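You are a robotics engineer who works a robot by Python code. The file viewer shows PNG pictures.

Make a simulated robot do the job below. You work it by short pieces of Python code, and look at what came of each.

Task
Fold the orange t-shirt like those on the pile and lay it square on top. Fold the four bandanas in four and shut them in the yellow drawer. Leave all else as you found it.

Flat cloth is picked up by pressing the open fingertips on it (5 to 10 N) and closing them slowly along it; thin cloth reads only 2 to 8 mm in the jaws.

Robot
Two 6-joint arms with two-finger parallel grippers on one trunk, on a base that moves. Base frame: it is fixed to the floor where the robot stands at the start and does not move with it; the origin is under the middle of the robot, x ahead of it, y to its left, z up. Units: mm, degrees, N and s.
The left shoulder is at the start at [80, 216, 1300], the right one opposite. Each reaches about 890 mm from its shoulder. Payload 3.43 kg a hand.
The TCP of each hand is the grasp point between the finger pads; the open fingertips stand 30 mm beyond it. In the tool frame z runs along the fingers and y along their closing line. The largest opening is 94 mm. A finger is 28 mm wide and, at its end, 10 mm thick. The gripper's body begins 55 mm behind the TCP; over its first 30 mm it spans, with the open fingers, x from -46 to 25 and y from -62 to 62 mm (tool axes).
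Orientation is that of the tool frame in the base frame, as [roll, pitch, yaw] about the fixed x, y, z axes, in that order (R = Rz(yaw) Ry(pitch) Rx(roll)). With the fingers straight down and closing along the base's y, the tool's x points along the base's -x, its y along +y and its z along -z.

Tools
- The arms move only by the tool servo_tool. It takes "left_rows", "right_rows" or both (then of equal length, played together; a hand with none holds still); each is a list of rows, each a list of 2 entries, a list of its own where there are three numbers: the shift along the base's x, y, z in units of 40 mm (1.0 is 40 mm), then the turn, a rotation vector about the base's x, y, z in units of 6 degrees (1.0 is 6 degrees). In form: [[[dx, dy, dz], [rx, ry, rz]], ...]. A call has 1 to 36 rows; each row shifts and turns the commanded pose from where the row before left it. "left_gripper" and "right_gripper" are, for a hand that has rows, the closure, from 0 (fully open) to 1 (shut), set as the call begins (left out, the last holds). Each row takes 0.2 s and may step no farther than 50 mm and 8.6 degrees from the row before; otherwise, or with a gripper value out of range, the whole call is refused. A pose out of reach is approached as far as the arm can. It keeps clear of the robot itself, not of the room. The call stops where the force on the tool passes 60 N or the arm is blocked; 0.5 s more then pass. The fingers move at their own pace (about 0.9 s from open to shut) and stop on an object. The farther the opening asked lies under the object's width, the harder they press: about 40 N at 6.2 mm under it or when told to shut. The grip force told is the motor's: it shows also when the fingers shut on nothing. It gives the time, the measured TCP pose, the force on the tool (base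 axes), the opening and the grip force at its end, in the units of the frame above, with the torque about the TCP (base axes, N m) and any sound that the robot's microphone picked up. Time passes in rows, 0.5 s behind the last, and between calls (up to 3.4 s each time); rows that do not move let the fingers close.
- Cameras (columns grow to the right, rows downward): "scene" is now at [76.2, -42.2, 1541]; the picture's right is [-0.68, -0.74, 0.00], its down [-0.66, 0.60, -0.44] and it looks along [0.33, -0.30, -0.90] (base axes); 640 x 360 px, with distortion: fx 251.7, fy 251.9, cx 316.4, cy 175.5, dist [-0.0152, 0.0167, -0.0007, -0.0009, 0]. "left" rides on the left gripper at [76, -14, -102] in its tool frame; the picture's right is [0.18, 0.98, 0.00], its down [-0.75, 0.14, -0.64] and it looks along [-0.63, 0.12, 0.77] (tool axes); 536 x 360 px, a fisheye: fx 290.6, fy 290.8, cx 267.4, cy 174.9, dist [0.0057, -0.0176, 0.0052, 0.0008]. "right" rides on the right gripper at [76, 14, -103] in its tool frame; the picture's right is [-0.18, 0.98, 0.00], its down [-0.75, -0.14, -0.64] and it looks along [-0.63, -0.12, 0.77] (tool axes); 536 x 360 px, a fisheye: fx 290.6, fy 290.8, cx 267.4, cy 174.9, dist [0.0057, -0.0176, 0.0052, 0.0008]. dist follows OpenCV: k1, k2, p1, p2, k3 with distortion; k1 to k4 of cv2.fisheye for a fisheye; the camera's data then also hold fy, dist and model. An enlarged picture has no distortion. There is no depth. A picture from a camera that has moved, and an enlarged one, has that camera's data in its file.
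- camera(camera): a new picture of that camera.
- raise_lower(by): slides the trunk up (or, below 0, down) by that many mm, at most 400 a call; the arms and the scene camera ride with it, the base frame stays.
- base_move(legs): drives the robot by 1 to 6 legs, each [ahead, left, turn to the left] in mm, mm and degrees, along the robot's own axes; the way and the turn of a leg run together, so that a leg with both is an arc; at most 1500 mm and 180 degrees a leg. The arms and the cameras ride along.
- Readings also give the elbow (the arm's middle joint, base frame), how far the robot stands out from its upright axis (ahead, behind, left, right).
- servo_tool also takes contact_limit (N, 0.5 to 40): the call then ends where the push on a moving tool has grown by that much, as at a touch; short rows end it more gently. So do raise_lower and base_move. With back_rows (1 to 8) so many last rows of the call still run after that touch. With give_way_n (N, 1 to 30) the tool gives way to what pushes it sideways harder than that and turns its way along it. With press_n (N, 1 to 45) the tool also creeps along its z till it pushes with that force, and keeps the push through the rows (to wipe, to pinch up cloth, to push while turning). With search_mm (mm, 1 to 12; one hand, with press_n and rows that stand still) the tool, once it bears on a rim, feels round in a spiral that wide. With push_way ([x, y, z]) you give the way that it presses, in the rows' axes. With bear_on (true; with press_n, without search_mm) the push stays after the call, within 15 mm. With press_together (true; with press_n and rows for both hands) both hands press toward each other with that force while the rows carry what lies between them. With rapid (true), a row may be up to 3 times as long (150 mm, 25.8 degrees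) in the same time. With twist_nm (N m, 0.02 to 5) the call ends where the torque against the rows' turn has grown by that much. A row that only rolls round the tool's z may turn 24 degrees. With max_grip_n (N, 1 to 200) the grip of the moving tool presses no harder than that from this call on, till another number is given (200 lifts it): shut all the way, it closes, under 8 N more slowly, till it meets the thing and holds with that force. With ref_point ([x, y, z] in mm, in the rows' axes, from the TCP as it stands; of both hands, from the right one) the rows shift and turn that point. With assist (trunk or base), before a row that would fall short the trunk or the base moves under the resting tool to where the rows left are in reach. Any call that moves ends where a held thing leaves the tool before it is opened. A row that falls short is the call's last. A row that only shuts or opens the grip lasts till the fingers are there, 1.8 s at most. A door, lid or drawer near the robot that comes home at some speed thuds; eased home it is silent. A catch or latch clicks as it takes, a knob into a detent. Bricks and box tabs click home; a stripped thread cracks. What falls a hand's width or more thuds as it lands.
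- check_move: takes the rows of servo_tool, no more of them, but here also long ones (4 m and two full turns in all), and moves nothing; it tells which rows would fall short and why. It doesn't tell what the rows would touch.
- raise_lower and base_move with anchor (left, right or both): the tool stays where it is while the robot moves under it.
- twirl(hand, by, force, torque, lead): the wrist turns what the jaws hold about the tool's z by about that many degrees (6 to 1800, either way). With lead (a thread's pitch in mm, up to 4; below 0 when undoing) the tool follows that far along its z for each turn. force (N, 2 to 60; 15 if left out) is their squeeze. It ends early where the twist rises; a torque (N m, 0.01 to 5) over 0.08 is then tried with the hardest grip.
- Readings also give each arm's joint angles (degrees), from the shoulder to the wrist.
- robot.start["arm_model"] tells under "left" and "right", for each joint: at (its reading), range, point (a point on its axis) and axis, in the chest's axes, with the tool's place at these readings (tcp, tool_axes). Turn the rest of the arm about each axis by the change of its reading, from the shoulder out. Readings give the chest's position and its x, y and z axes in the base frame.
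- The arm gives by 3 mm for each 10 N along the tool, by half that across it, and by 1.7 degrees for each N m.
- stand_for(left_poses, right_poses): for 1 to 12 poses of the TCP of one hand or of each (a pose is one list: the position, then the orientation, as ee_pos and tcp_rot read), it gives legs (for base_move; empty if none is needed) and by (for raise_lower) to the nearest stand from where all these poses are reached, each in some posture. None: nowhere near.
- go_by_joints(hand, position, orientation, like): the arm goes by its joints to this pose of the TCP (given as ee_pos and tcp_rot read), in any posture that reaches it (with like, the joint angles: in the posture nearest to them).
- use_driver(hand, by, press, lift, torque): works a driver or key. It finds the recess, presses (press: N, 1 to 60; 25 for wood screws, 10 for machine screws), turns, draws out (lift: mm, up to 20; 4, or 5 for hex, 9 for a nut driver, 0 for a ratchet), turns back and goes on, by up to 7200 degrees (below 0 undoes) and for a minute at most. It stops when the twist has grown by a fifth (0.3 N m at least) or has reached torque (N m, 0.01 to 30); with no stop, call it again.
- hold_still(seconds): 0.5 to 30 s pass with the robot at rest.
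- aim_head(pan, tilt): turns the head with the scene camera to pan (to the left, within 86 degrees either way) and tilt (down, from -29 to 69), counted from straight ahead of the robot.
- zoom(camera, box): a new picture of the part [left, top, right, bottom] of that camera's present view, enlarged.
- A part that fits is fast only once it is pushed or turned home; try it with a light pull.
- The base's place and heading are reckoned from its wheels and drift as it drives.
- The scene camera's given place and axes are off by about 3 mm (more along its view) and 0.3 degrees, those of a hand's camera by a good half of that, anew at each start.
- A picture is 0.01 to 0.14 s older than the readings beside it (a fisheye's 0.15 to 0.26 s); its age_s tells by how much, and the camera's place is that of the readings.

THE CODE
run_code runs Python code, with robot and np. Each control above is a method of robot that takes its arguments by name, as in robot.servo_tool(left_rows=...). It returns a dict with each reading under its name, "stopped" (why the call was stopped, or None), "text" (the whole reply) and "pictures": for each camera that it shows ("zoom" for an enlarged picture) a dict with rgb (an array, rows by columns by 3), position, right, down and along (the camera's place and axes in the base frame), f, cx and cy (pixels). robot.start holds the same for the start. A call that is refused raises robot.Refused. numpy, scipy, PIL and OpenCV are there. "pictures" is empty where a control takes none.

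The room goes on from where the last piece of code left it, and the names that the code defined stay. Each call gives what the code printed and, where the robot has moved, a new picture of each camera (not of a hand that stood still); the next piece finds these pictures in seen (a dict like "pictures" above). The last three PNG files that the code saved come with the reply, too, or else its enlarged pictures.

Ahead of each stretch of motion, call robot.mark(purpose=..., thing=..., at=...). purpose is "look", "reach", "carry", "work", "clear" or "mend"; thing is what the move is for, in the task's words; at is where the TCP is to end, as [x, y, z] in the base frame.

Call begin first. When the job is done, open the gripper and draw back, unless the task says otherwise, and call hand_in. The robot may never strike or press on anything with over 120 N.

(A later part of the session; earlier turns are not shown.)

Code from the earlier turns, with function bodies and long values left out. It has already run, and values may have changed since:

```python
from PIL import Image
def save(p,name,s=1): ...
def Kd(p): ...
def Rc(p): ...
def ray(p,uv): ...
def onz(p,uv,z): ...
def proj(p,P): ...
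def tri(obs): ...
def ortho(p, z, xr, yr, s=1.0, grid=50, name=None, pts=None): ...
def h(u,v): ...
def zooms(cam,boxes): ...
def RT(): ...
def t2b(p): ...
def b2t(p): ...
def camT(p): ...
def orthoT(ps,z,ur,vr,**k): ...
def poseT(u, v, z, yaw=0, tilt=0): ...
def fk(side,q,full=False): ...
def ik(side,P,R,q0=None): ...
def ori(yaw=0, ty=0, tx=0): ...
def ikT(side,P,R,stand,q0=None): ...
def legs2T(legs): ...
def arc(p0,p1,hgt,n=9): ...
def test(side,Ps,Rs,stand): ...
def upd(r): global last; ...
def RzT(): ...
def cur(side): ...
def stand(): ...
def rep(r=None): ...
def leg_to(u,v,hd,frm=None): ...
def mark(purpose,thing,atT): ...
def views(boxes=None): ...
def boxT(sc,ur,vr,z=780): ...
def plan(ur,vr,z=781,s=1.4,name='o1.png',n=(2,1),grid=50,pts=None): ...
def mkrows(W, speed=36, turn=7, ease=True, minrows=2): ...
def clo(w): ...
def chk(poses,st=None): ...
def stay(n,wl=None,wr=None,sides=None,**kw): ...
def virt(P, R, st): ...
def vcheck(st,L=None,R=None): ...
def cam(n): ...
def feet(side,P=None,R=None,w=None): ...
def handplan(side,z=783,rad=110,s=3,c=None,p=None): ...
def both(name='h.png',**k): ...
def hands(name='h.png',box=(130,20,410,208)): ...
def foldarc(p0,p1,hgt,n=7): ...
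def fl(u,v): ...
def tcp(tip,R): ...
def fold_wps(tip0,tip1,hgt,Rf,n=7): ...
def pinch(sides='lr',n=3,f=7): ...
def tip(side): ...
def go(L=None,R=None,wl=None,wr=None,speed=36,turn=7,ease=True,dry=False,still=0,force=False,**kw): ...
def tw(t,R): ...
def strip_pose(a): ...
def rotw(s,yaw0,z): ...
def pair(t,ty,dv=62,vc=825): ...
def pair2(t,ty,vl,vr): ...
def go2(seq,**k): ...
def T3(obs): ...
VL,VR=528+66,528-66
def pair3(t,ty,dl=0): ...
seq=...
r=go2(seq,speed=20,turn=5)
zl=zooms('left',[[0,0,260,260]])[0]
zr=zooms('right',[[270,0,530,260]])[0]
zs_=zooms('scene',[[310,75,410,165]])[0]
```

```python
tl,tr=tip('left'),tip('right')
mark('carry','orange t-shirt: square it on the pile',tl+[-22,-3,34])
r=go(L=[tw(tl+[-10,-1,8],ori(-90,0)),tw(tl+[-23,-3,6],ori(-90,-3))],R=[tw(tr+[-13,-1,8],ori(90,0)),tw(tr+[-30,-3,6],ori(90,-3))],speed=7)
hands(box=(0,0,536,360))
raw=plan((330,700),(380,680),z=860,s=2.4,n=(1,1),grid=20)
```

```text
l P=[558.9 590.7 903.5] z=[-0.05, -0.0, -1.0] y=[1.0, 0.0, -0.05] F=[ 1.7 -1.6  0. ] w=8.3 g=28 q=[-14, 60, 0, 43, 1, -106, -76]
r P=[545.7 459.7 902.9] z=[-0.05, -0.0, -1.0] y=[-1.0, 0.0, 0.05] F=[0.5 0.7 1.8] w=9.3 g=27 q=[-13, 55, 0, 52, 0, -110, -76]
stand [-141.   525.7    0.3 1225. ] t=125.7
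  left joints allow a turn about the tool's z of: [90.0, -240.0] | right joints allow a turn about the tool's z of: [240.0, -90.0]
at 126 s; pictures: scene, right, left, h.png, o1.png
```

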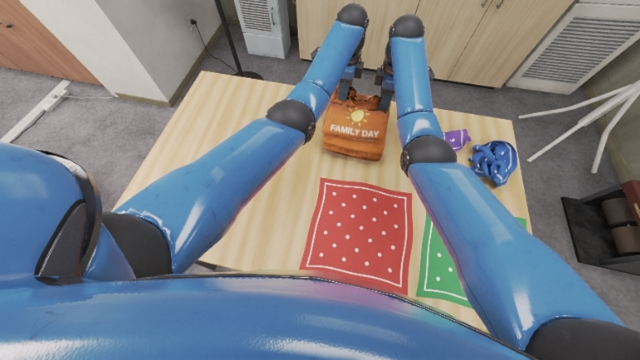

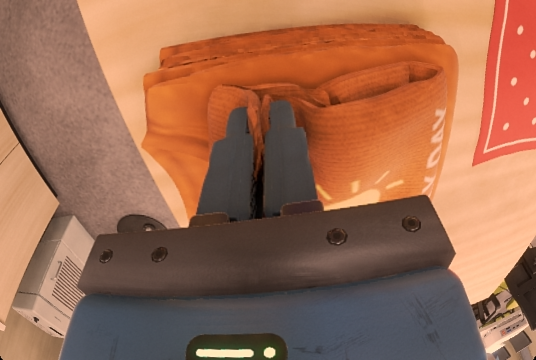

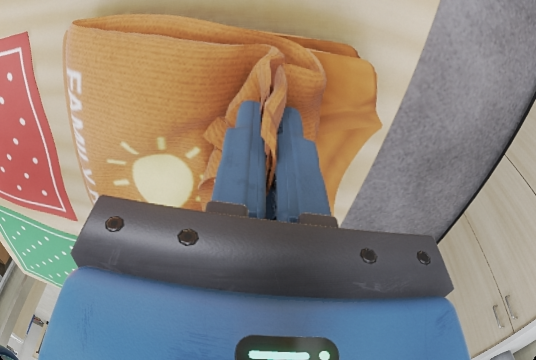

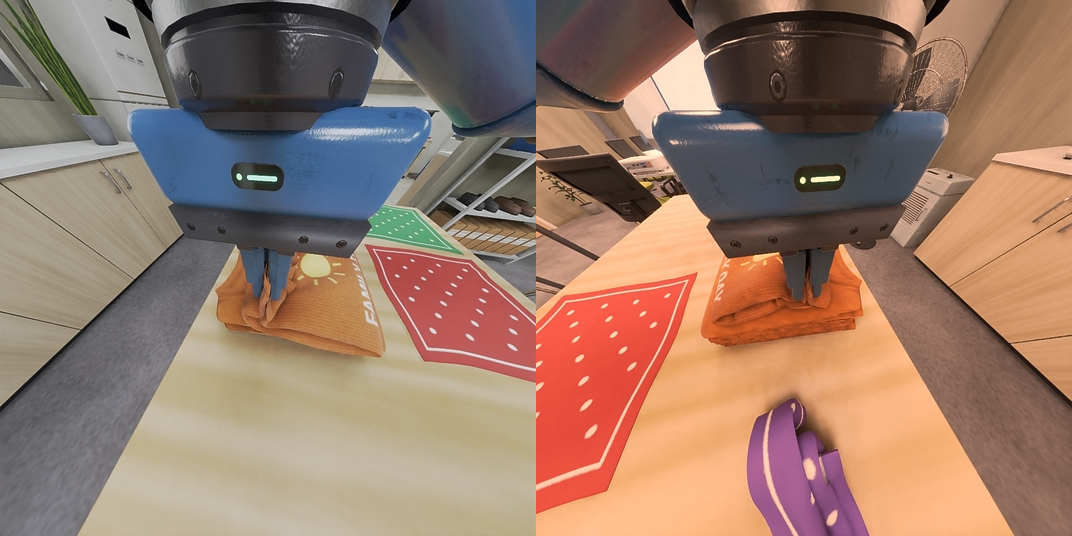

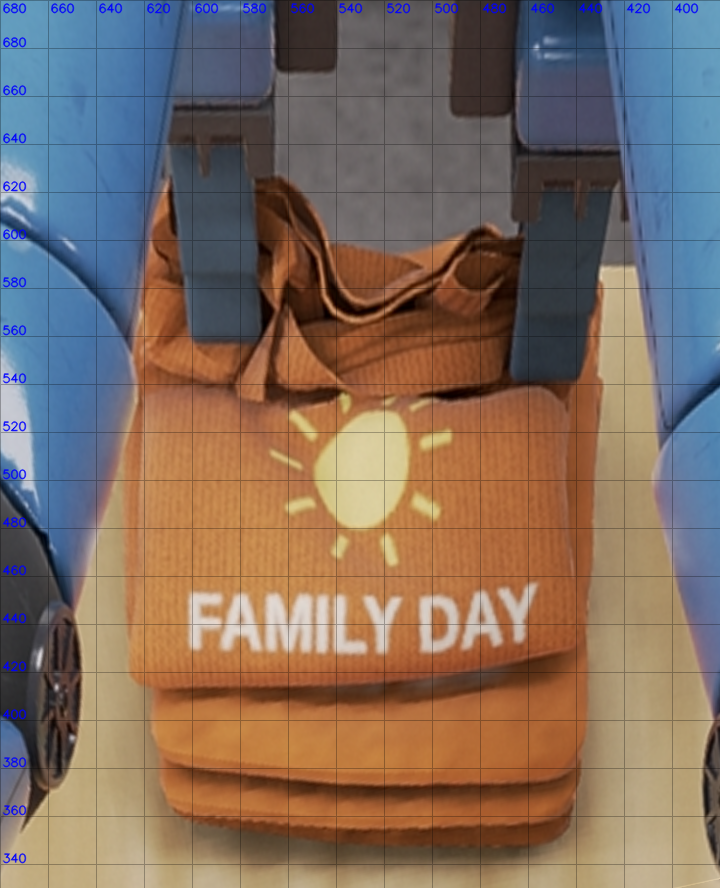

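```python
VL,VR=526+66,526-66
mark('mend','orange t-shirt: lay it again, square on the pile',[556,VL,902])
seq=[pair3((520,930),18,5),pair3((460,1015),42,3),pair3((400,1058),56,1),pair3((364,1052),58,0)]
r=go2(seq,speed=24,turn=6)
seq=[pair3((366,1030),56,0),pair3((388,1010),50,0),pair3((440,974),38,0),pair3((497,930),24,0),pair3((540,892),10,0),pair3((556,872),2,0)]
r=go2(seq,speed=20,turn=5)
hands(box=(60,0,480,280))
raw=plan((330,700),(380,680),z=860,s=2.4,n=(1,1),grid=20)
```

```text
l P=[ 337.8  591.  1067.2] z=[0.85, -0.0, -0.53] y=[0.53, -0.01, 0.85] F=[ 3.  -0.9  0.5] w=8.2 g=26 q=[-34, 16, 0, 145, -29, -106, -80]
r P=[ 338.1  459.1 1067.7] z=[0.85, 0.0, -0.53] y=[-0.53, -0.0, -0.85] F=[-1.1  1.7 -1.5] w=9.1 g=27 q=[-33, 16, 0, 146, -29, -106, -80]
stand [-141.4  525.5    0.3 1224.9] t=129.4
  left joints allow a turn about the tool's z of: [90.0, -250.0] | right joints allow a turn about the tool's z of: [250.0, -90.0]
l P=[555.2 592.1 902. ] z=[0.04, 0.0, -1.0] y=[1.0, 0.01, 0.04] F=[ 0.4 -0.3 -0.3] w=8.2 g=31 q=[-14, 54, 0, 54, 0, -106, -76]
r P=[555.  460.7 902.4] z=[0.04, -0.0, -1.0] y=[-1.0, 0.0, -0.04] F=[-0.1  0.1  1.1] w=9.1 g=27 q=[-14, 54, 0, 56, -1, -107, -76]
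stand [-141.4  525.6    0.3 1224.9] t=133.3
  left joints allow a turn about the tool's z of: [90.0, -240.0] | right joints allow a turn about the tool's z of: [240.0, -90.0]
at 133 s; pictures: scene, right, left, h.png, o1.png
```

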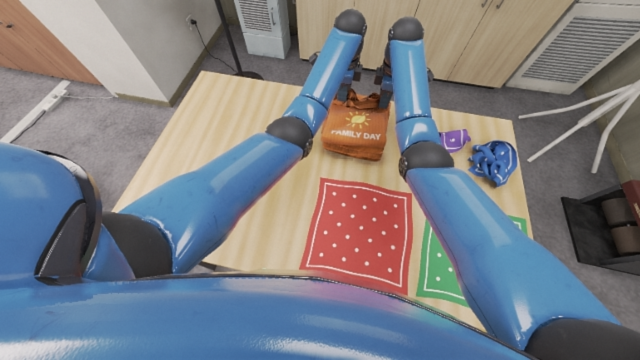

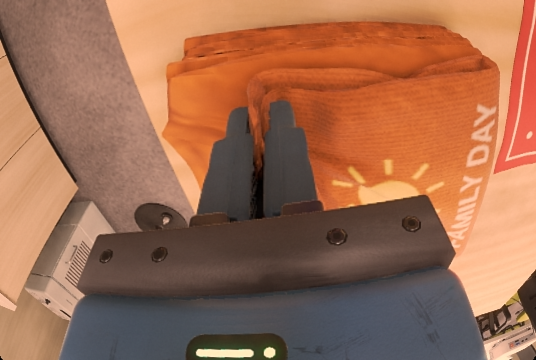

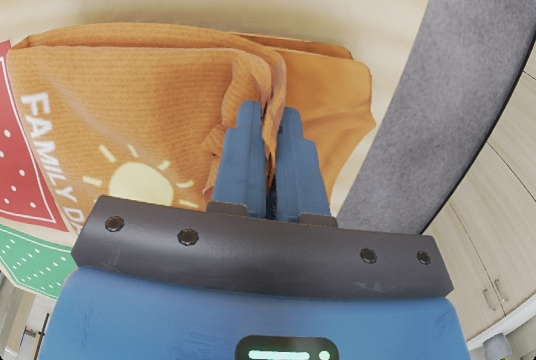

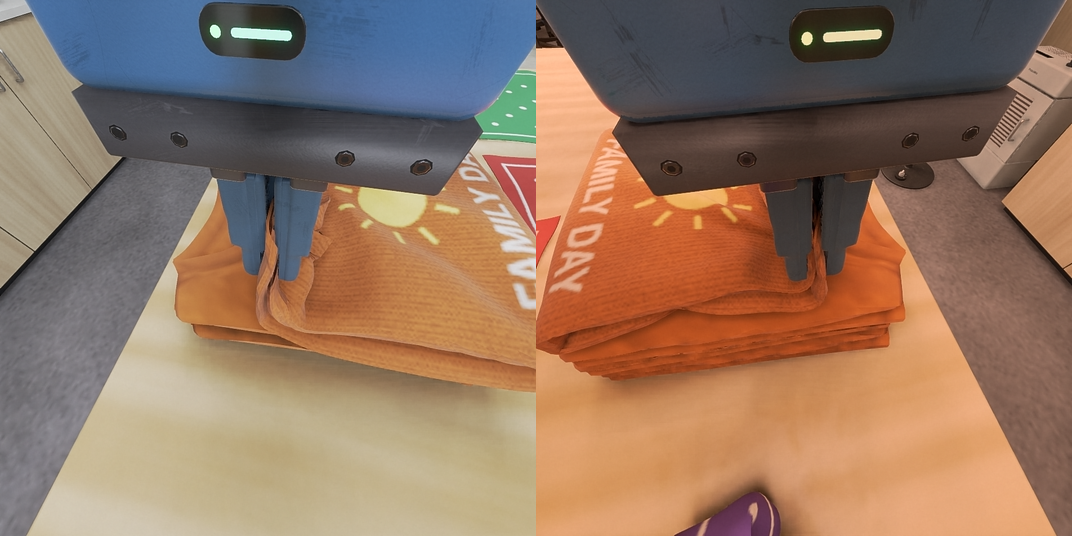

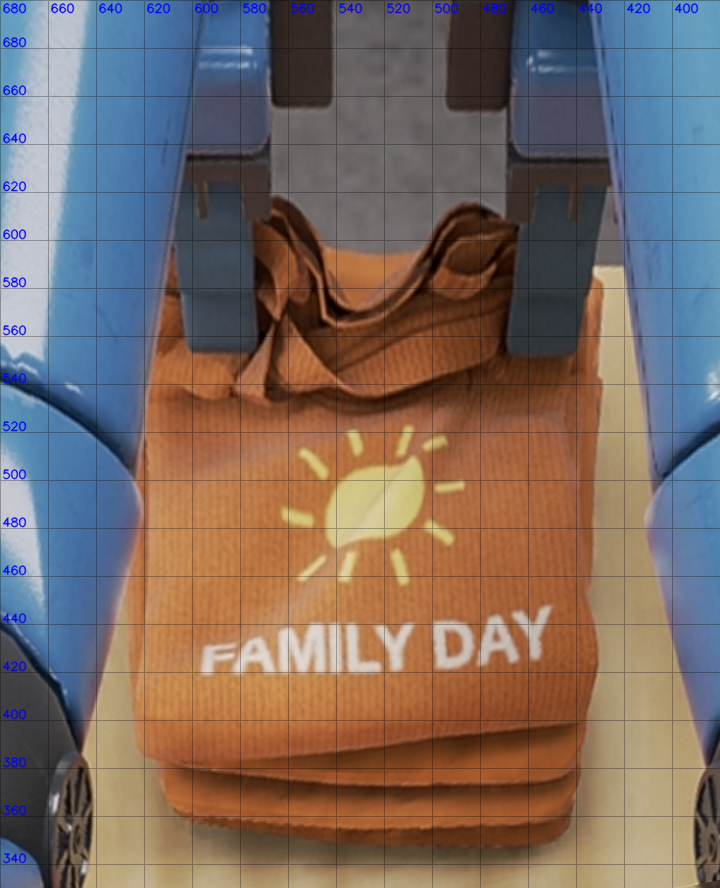

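```python
mark('carry','orange t-shirt: draw it taut and square',[574,VL,900])
r=go(L=[tw([575,VL+1,870],ori(-90,2))],R=[tw([560,VR+1,870],ori(90,2))],speed=7)
mark('clear','orange t-shirt: let go and comb the collar flat',[625,VL,925])
r=go(L=[tw([580,VL+1,872],ori(-90,3)),tw([605,VL+1,874],ori(-90,6)),tw([640,VL+1,874],ori(-90,12)),tw([645,VL+1,905],ori(-90,15))],
     R=[tw([565,VR+1,872],ori(90,3)),tw([592,VR+1,873],ori(90,6)),tw([630,VR+1,873],ori(90,12)),tw([640,VR+1,905],ori(90,15))],wl=32,wr=32,speed=12,max_grip_n=200)
hands(box=(60,0,480,280))
raw=plan((330,700),(380,680),z=860,s=2.4,n=(1,1),grid=20)
```

```text
l P=[573.9 593.1 899.7] z=[0.03, -0.0, -1.0] y=[1.0, -0.0, 0.03] F=[-0.6 -0.2 -0.3] w=8.2 g=31 q=[-14, 59, 0, 45, 0, -101, -77]
r P=[558.9 461.  899.6] z=[0.03, 0.0, -1.0] y=[-1.0, 0.0, -0.03] F=[-0.9  0.2  1.5] w=9.1 g=27 q=[-13, 55, 0, 53, 0, -106, -76]
stand [-141.2  525.5    0.3 1224.9] t=134.5
  left joints allow a turn about the tool's z of: [90.0, -250.0] | right joints allow a turn about the tool's z of: [240.0, -90.0]
l P=[637.3 592.9 933.6] z=[0.26, 0.0, -0.97] y=[0.97, 0.0, 0.26] F=[ 1.1 -1.  -0.8] w=32.2 g=0 q=[-13, 65, 0, 36, -4, -86, -77]
r P=[632.5 461.  934. ] z=[0.26, 0.0, -0.97] y=[-0.97, -0.0, -0.26] F=[-0.6  1.2 -0.9] w=32.2 g=0 q=[-13, 63, 0, 40, -3, -89, -77]
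stand [-141.   525.5    0.3 1224.9] t=137.1
  left joints allow a turn about the tool's z of: [90.0, -250.0] | right joints allow a turn about the tool's z of: [250.0, -90.0]
at 137 s; pictures: scene, right, left, h.png, o1.png
```

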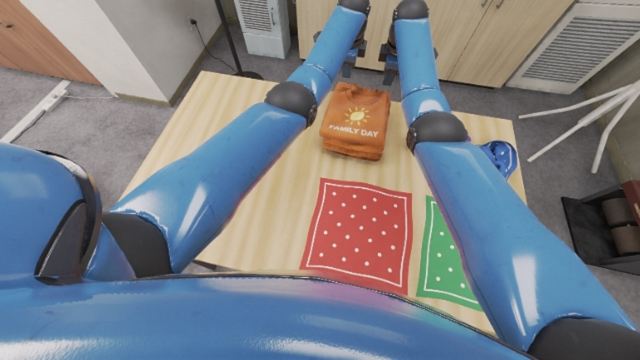

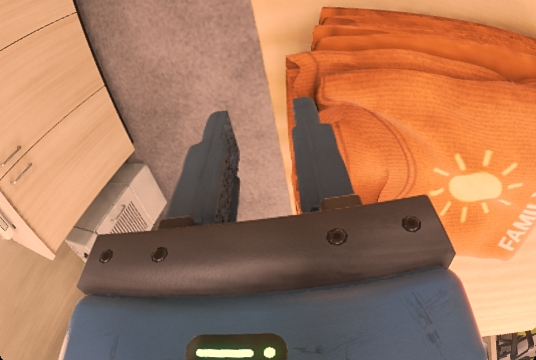

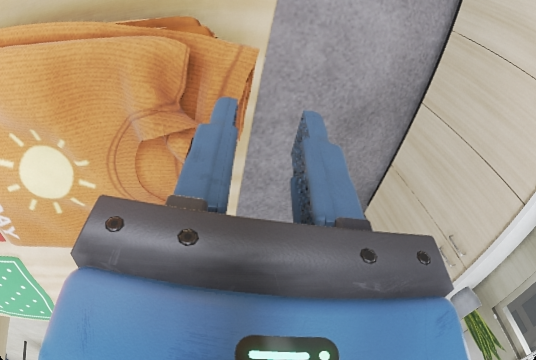

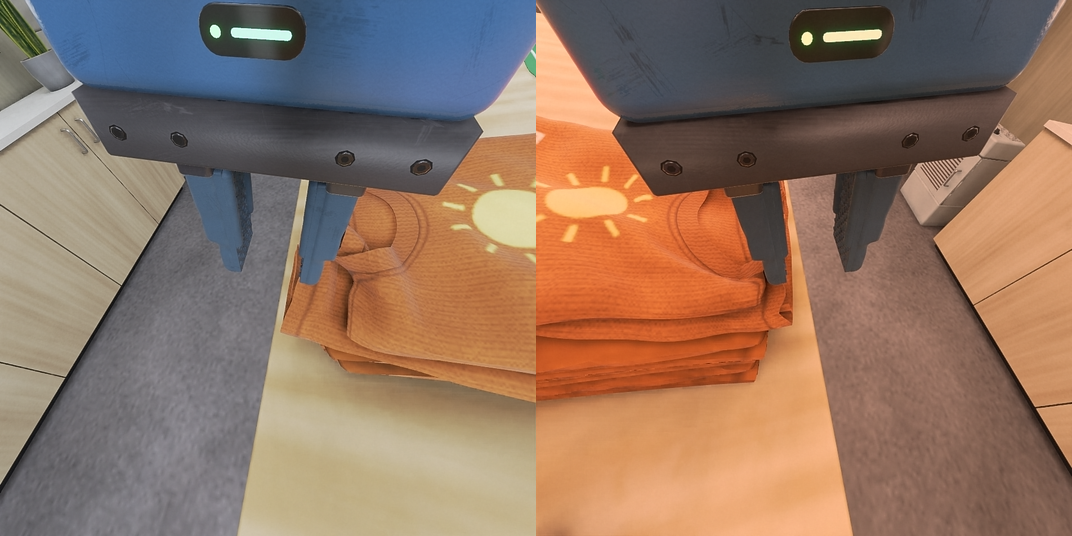

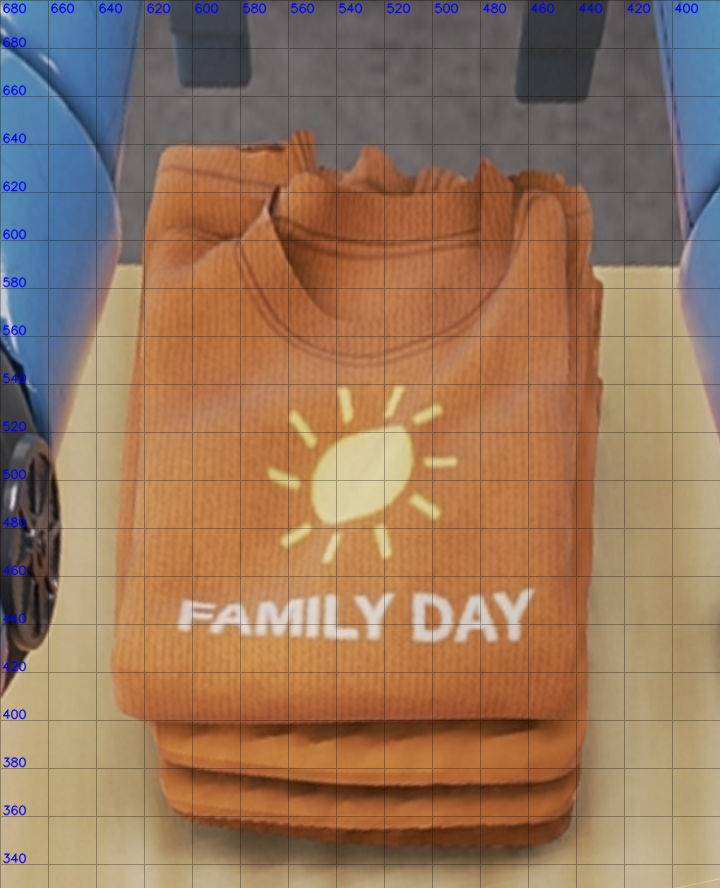

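```python
zl=zooms('left',[[40,0,280,240]])[0]; zr=zooms('right',[[270,0,520,250]])[0]
Image.fromarray(np.hstack([zl['rgb'][::-1,::-1],zr['rgb'][::-1,::-1]])).save('z2.png')
zs_=zooms('scene',[[310,75,410,165]])[0]; save(zs_,'z1.png',2)
```

```text
at 137 s; pictures: z2.png, z1.png
```

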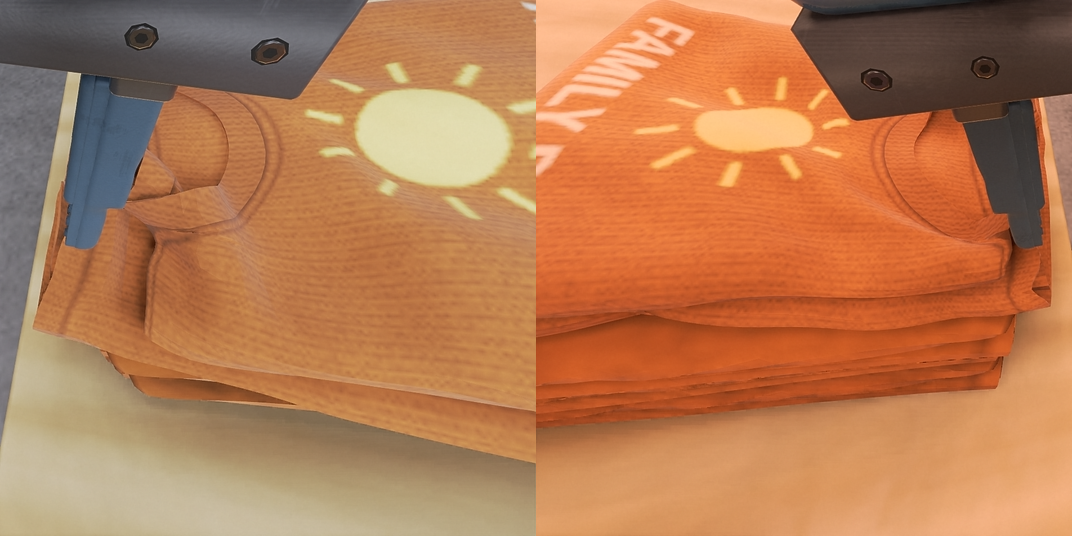

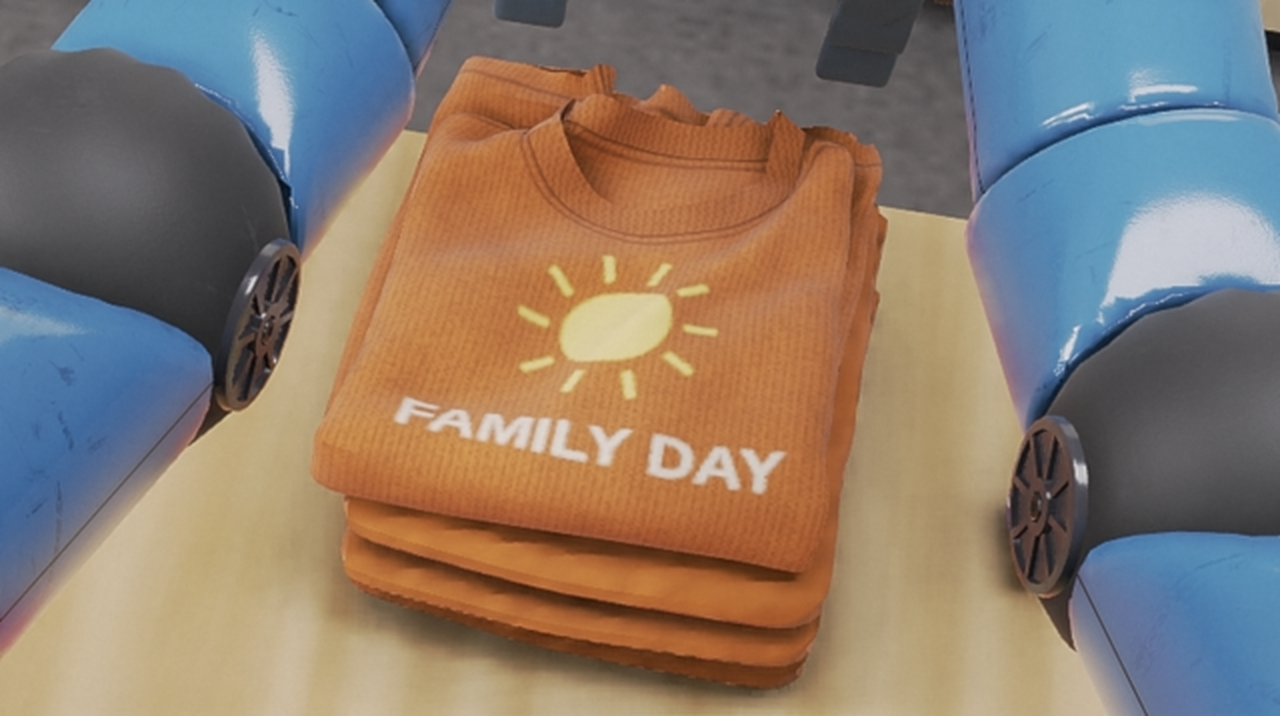

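```python
def fold1(vl,vr,u0,u1,hgt=95,te=45):
    Lw=fold_wps([u0,vl,781],[u1,vl,794],hgt,lambda s:ori(-90,te*min(1,s*1.25)))
    Rw=fold_wps([u0,vr,781],[u1,vr,794],hgt,lambda s:ori(90,te*min(1,s*1.25)))
    return Lw,Rw
Lw,Rw=fold1(588,346,288,64)
Lw+=[tw([40,588,797],ori(-90,28)),tw([5,588,797],ori(-90,12)),tw([0,588,830],ori(-90,12))];Rw+=[tw([40,346,797],ori(90,28)),tw([5,346,797],ori(90,12)),tw([0,346,830],ori(90,12))]
for st in [(-380,467,0,1300),(-350,467,0,1350),(-330,467,0,1380),(-300,467,0,1400)]:
    print(st,vcheck(st,L=Lw,R=Rw)[:300])
```

```text
(-380, 467, 0, 1300) every row is in reach
(-350, 467, 0, 1350) every row is in reach
(-330, 467, 0, 1380) every row is in reach
(-300, 467, 0, 1400) every row is in reach
at 137 s; pictures: scene
```

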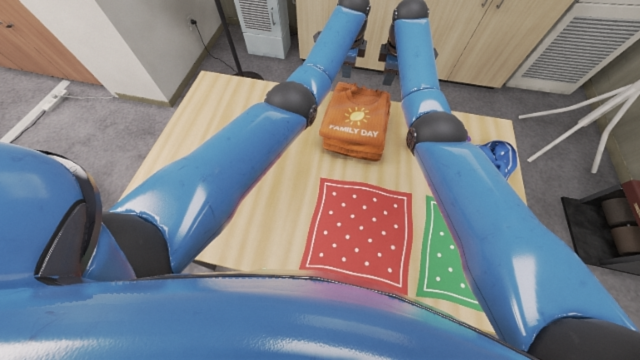

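```python
mark('reach','red bandana: far corners',[288,588,828])
r=upd(robot.raise_lower(by=150)); 
r=upd(robot.base_move(legs=[leg_to(-330,467,0)])); rep(r)
raw=plan((-40,420),(-20,660),z=780.5,s=1.8,n=(1,2))
```

```text
l P=[ 447.4  531.  1084.8] z=[0.26, 0.0, -0.97] y=[0.97, -0.0, 0.26] F=[ 1.  -2.   1.9] w=32.2 g=0 q=[-13, 66, 0, 36, -4, -86, -77]
r P=[ 441.5  399.1 1084.6] z=[0.26, 0.0, -0.97] y=[-0.97, 0.0, -0.26] F=[-0.4  0.8 -1.9] w=32.2 g=0 q=[-13, 63, 0, 41, -3, -89, -77]
stand [-332.   466.6    0.1 1373.6] t=141.7
at 142 s; pictures: scene, right, left, o1.png
```

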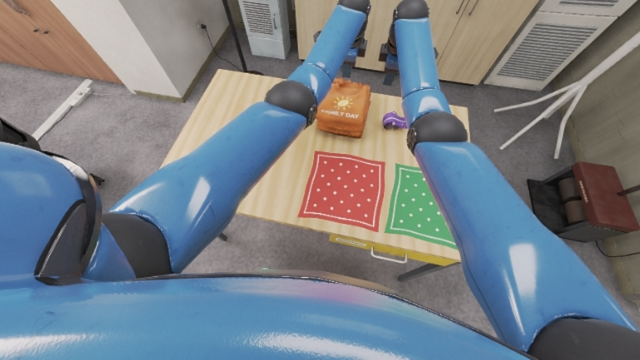

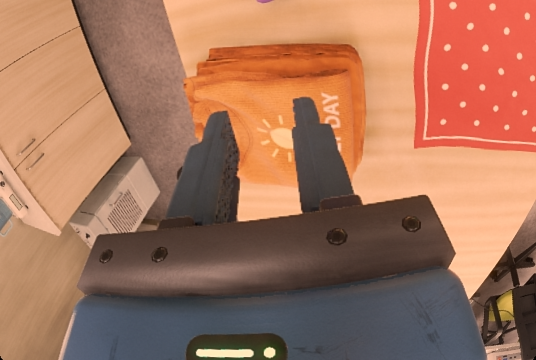

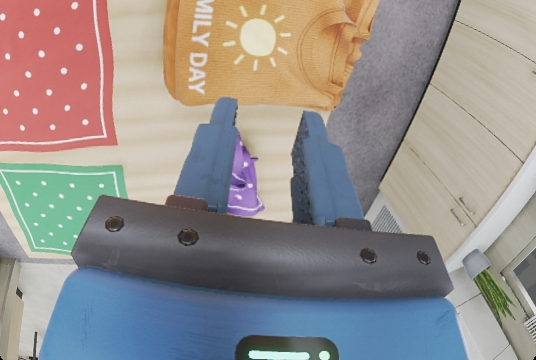

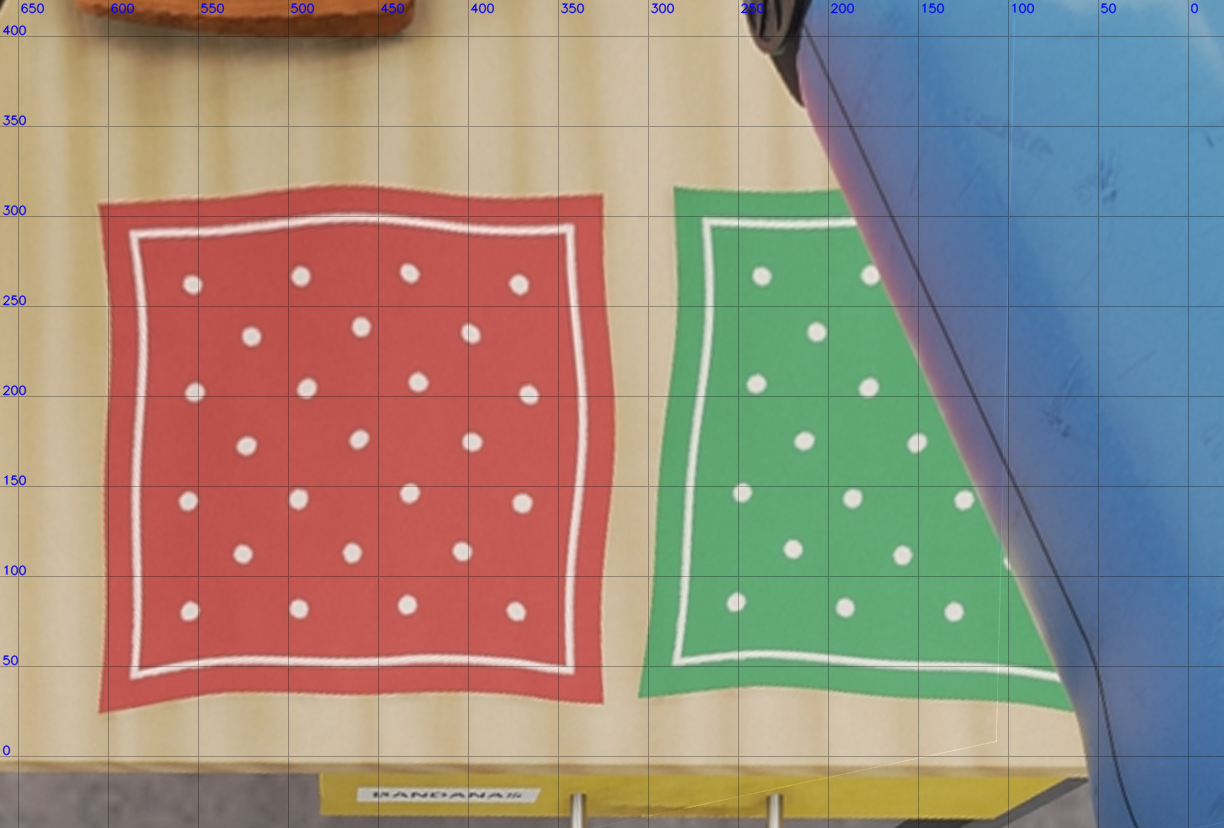

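```python
r=go(L=[tw([330,572,900],ori(-90,10)),([288,587,824],ori(-90))],R=[tw([330,358,900],ori(90,10)),([292,343,824],ori(90))],wl=28,wr=28,speed=36)
both(z=780.5,rad=70,s=4.5)
```

```text
l P=[289.5 587.8 823. ] z=[0.0, 0.0, -1.0] y=[1.0, -0.0, 0.0] F=[ 0.8 -1.4  0.3] w=28.2 g=0 q=[-10, 35, 0, 50, 0, -84, -80]
r P=[293.4 343.8 823.2] z=[-0.0, -0.0, -1.0] y=[-1.0, -0.0, 0.0] F=[ 0.2 -0.4 -0.5] w=28.2 g=0 q=[-10, 35, 0, 48, 0, -84, -80]
stand [-330.3  467.3    0.1 1373.6] t=144.3
  left joints allow a turn about the tool's z of: [90.0, -250.0] | right joints allow a turn about the tool's z of: [250.0, -90.0]
at 144 s; pictures: scene, right, left, _t.png, h.png
```

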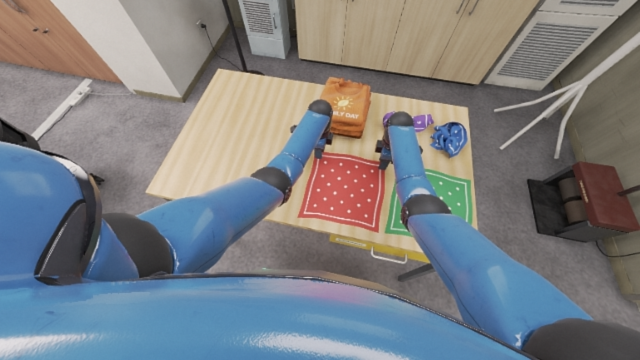

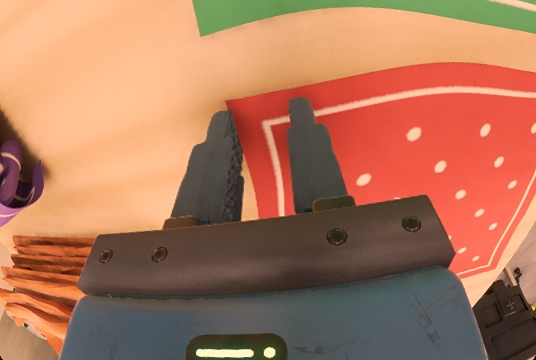

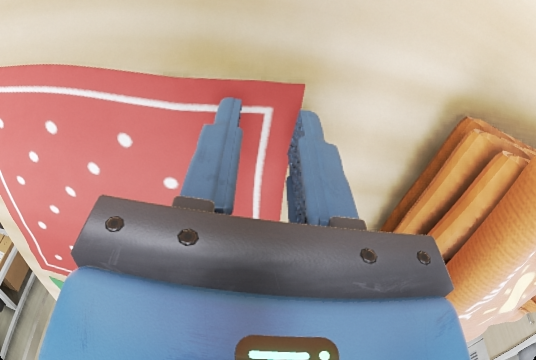

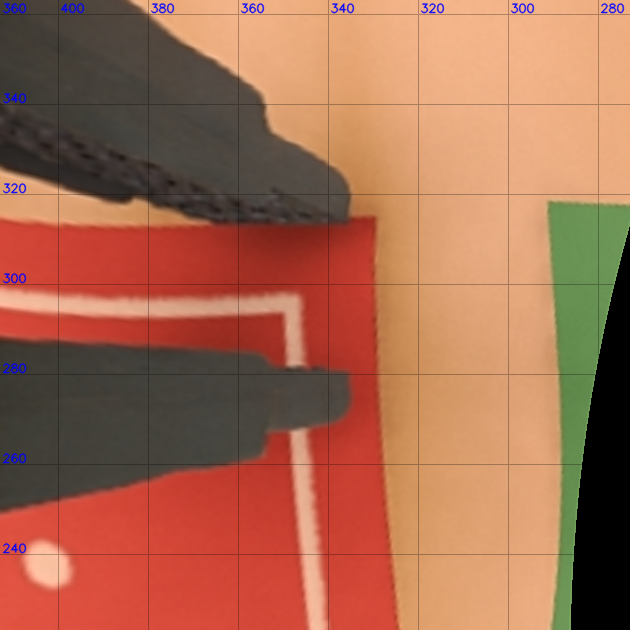

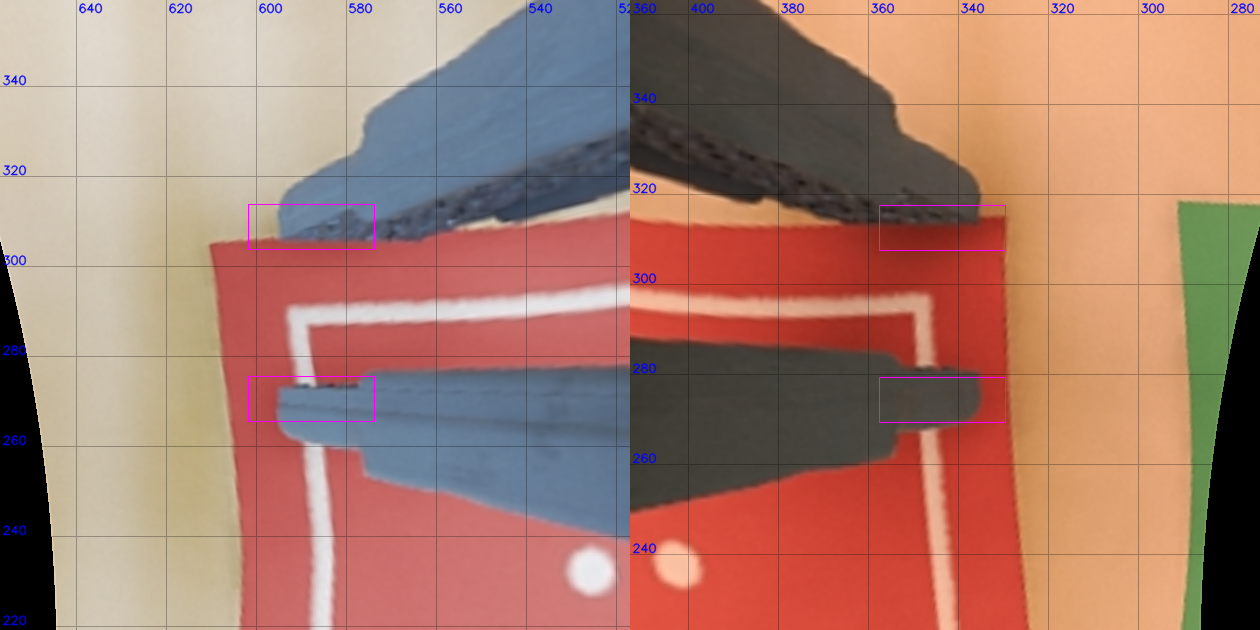

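```python
mark('work','red bandana: pinch the far corners',[287,591,810])
r=go(L=[([287,591,812.5],ori(-90))],R=[([292,347,813],ori(90))],speed=8)
r=pinch()
hands()
raw=plan((-40,420),(280,660),z=780.5,s=1.8,n=(1,1))
```

```text
l P=[287.5 590.7 812.3] z=[0.0, -0.0, -1.0] y=[1.0, 0.0, 0.0] F=[-0.1 -0.2  0.8] w=28.2 g=0 q=[-10, 34, 0, 48, 0, -82, -80]
r P=[291.  346.5 813.2] z=[-0.0, -0.0, -1.0] y=[-1.0, -0.0, 0.0] F=[ 0.7  0.9 -0.8] w=28.2 g=0 q=[-10, 35, 0, 47, 0, -82, -80]
stand [-329.9  467.3    0.1 1373.6] t=146.0
  left joints allow a turn about the tool's z of: [90.0, -250.0] | right joints allow a turn about the tool's z of: [250.0, -90.0]
l P=[287.  590.5 810.5] z=[0.0, -0.0, -1.0] y=[1.0, -0.0, 0.0] F=[-1.1 -0.2  6.9] w=28.2 g=0 q=[-10, 35, 0, 47, 0, -81, -80]
r P=[291.1 346.3 811.3] z=[0.0, 0.01, -1.0] y=[-1.0, -0.0, -0.0] F=[-0.5  0.4  7.9] w=28.2 g=0 q=[-10, 36, 0, 45, 0, -81, -80]
stand [-332.5  467.1    0.1 1373.8] t=147.1
  left joints allow a turn about the tool's z of: [90.0, -250.0] | right joints allow a turn about the tool's z of: [250.0, -90.0]
l P=[287.3 590.1 810.5] z=[0.0, -0.01, -1.0] y=[1.0, 0.0, 0.0] F=[-0.1 -0.9  7.6] w=1.9 g=9 q=[-10, 35, 0, 46, 0, -82, -80]
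r P=[291.4 346.7 811.4] z=[0.0, 0.0, -1.0] y=[-1.0, -0.0, -0.0] F=[-0.8  1.9  7.4] w=1.9 g=22 q=[-10, 36, 0, 45, 0, -81, -80]
stand [-332.2  467.3    0.1 1373.6] t=150.4
  left joints allow a turn about the tool's z of: [90.0, -250.0] | right joints allow a turn about the tool's z of: [250.0, -90.0]
at 150 s; pictures: scene, right, left, h.png, o1.png
```

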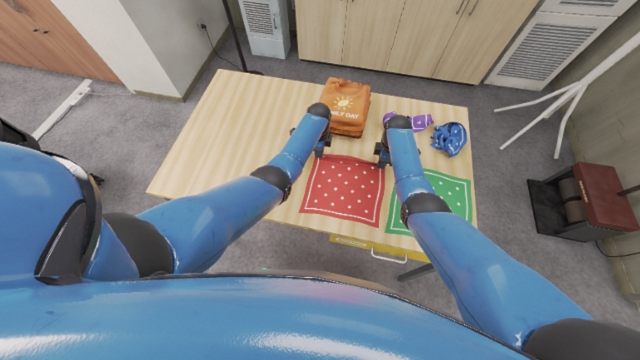

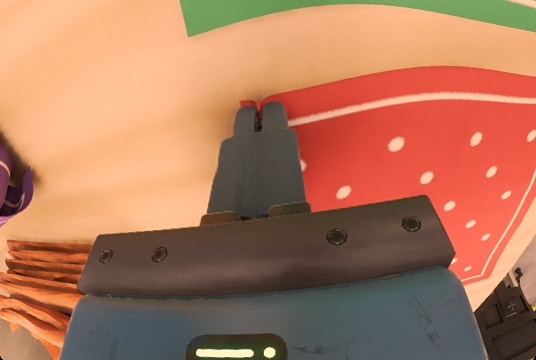

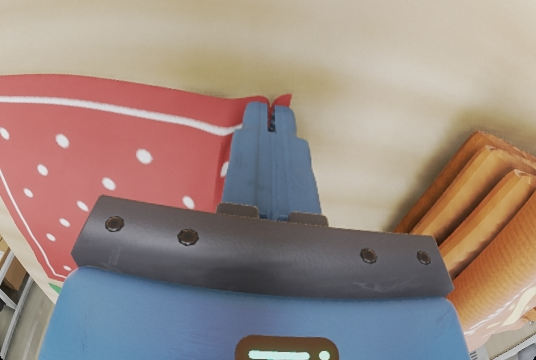

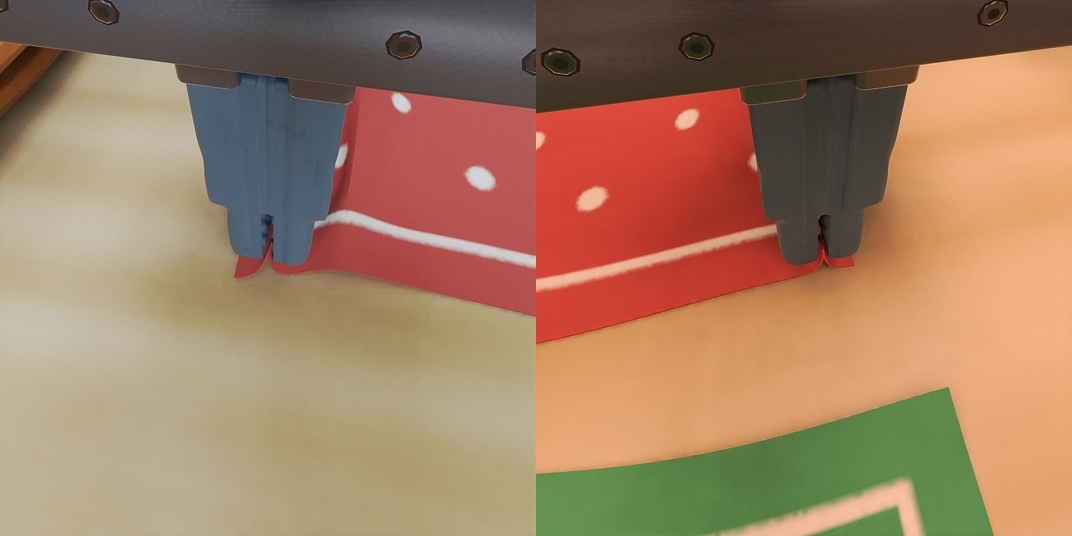

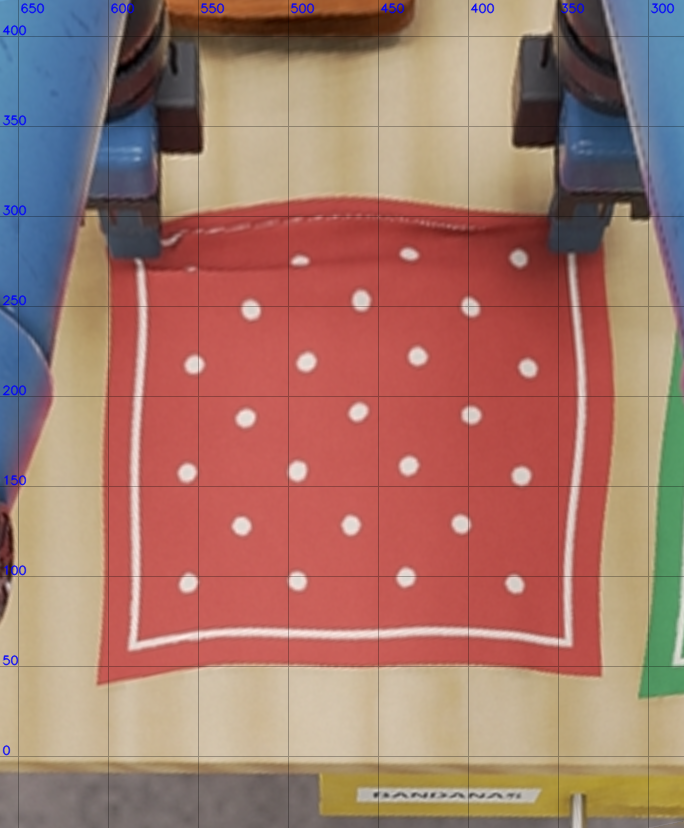

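```python
def fold_two(t1l,t1r,hgt,te=45):
    Lw=fold_wps(tip('left'),t1l,hgt,lambda s:ori(-90,te*min(1,s*1.25)))[1:]
    Rw=fold_wps(tip('right'),t1r,hgt,lambda s:ori(90,te*min(1,s*1.25)))[1:]
    return Lw,Rw
Lw,Rw=fold_two([76,591,797],[81,347,797],90)
mark('work','red bandana: fold in half',Lw[-1][0])
r=go(L=Lw,R=Rw,wl=0,wr=0,speed=24,max_grip_n=20)
hands()
raw=plan((-40,320),(280,660),z=782,s=2,n=(1,1))
```

```text
l P=[ 54.3 591.6 813.7] z=[0.71, 0.0, -0.71] y=[0.71, -0.0, 0.71] F=[ 1.3 -1.   0.5] w=1.6 g=19 q=[-30, -26, 0, 110, -29, -46, -47]
r P=[ 59.3 346.9 814.7] z=[0.7, 0.0, -0.71] y=[-0.71, 0.0, -0.7] F=[-1.2  3.4 -1. ] w=1.9 g=21 q=[-30, -25, 0, 109, -29, -47, -47]
stand [-330.5  467.2    0.1 1373.6] t=153.9
  left joints allow a turn about the tool's z of: [120.0, -220.0] | right joints allow a turn about the tool's z of: [220.0, -120.0]
at 154 s; pictures: scene, right, left, h.png, o1.png
```

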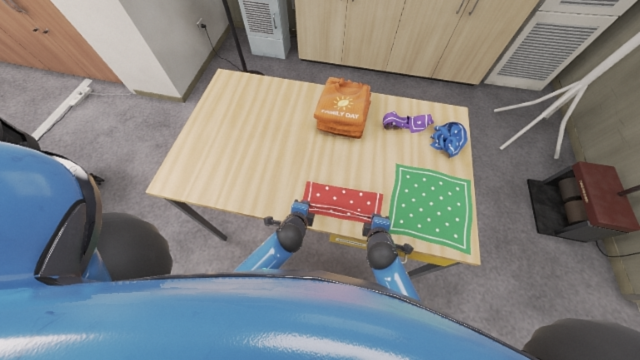

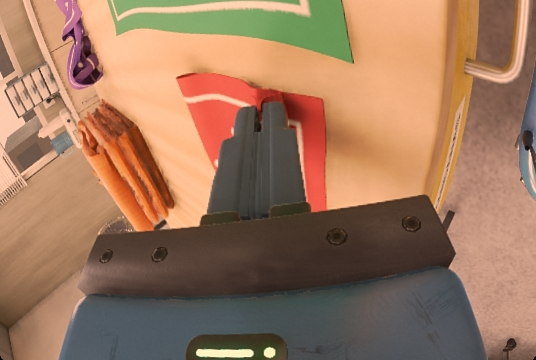

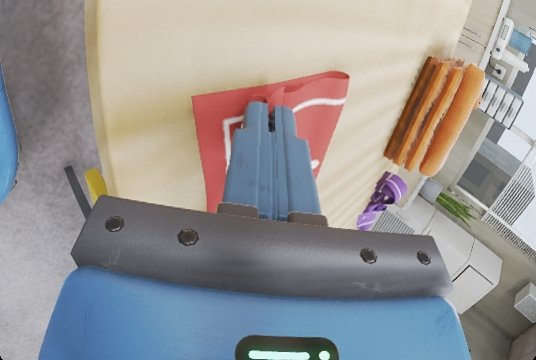

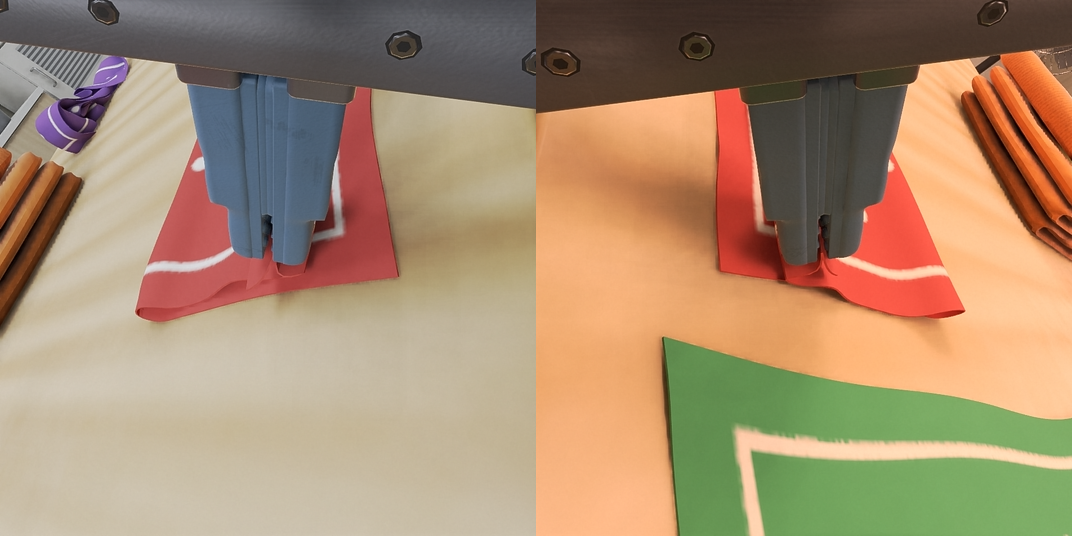

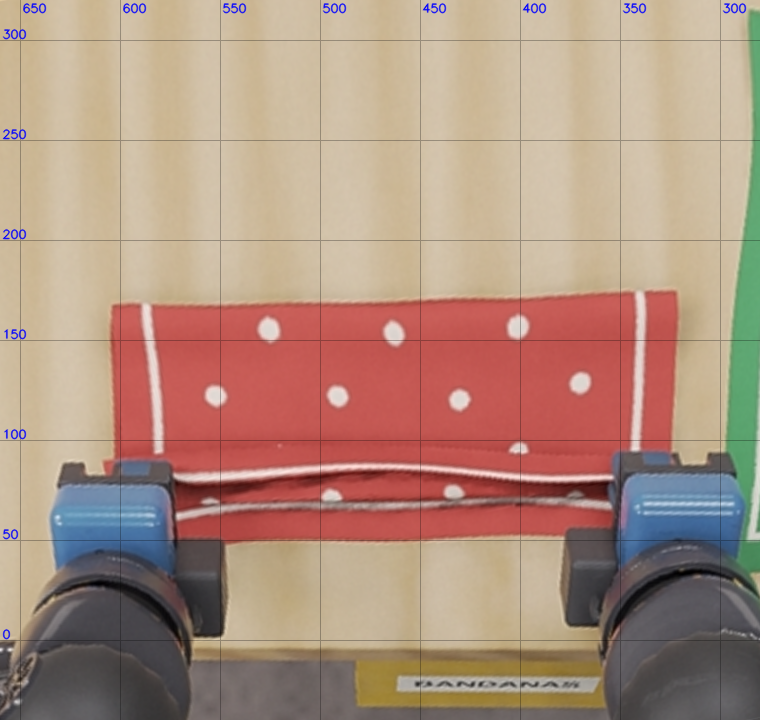

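```python
def pq(u,z,ty,vl,vr,dr=0,dl=0): return tw([u+dl,vl,z],ori(-90,ty)),tw([u+dr,vr,z],ori(90,ty))
mark('mend','red bandana: bring the edges together',tcp([98,591,797],ori(-90,45)))
seq=[pq(110,845,42,591,347,5),pq(175,862,32,591,347,5),pq(160,858,36,591,347,5),pq(118,835,45,591,347,5),pq(98,797,45,591,347,5)]
r=go2(seq,speed=20)
hands()
raw=plan((-40,320),(280,660),z=785,s=2,n=(1,1))
```

```text
l P=[ 76.9 590.6 818.6] z=[0.71, -0.0, -0.71] y=[0.71, -0.0, 0.71] F=[ 2.  -2.4  0.4] w=1.6 g=19 q=[-27, -23, 0, 109, -26, -47, -52]
r P=[ 81.5 346.7 817.9] z=[0.71, 0.0, -0.71] y=[-0.71, -0.0, -0.71] F=[-1.4  2.5 -0.2] w=1.9 g=22 q=[-27, -22, 0, 108, -26, -47, -52]
stand [-330.5  467.2    0.1 1373.6] t=157.2
  left joints allow a turn about the tool's z of: [120.0, -220.0] | right joints allow a turn about the tool's z of: [220.0, -120.0]
at 157 s; pictures: scene, right, left, h.png, o1.png
```

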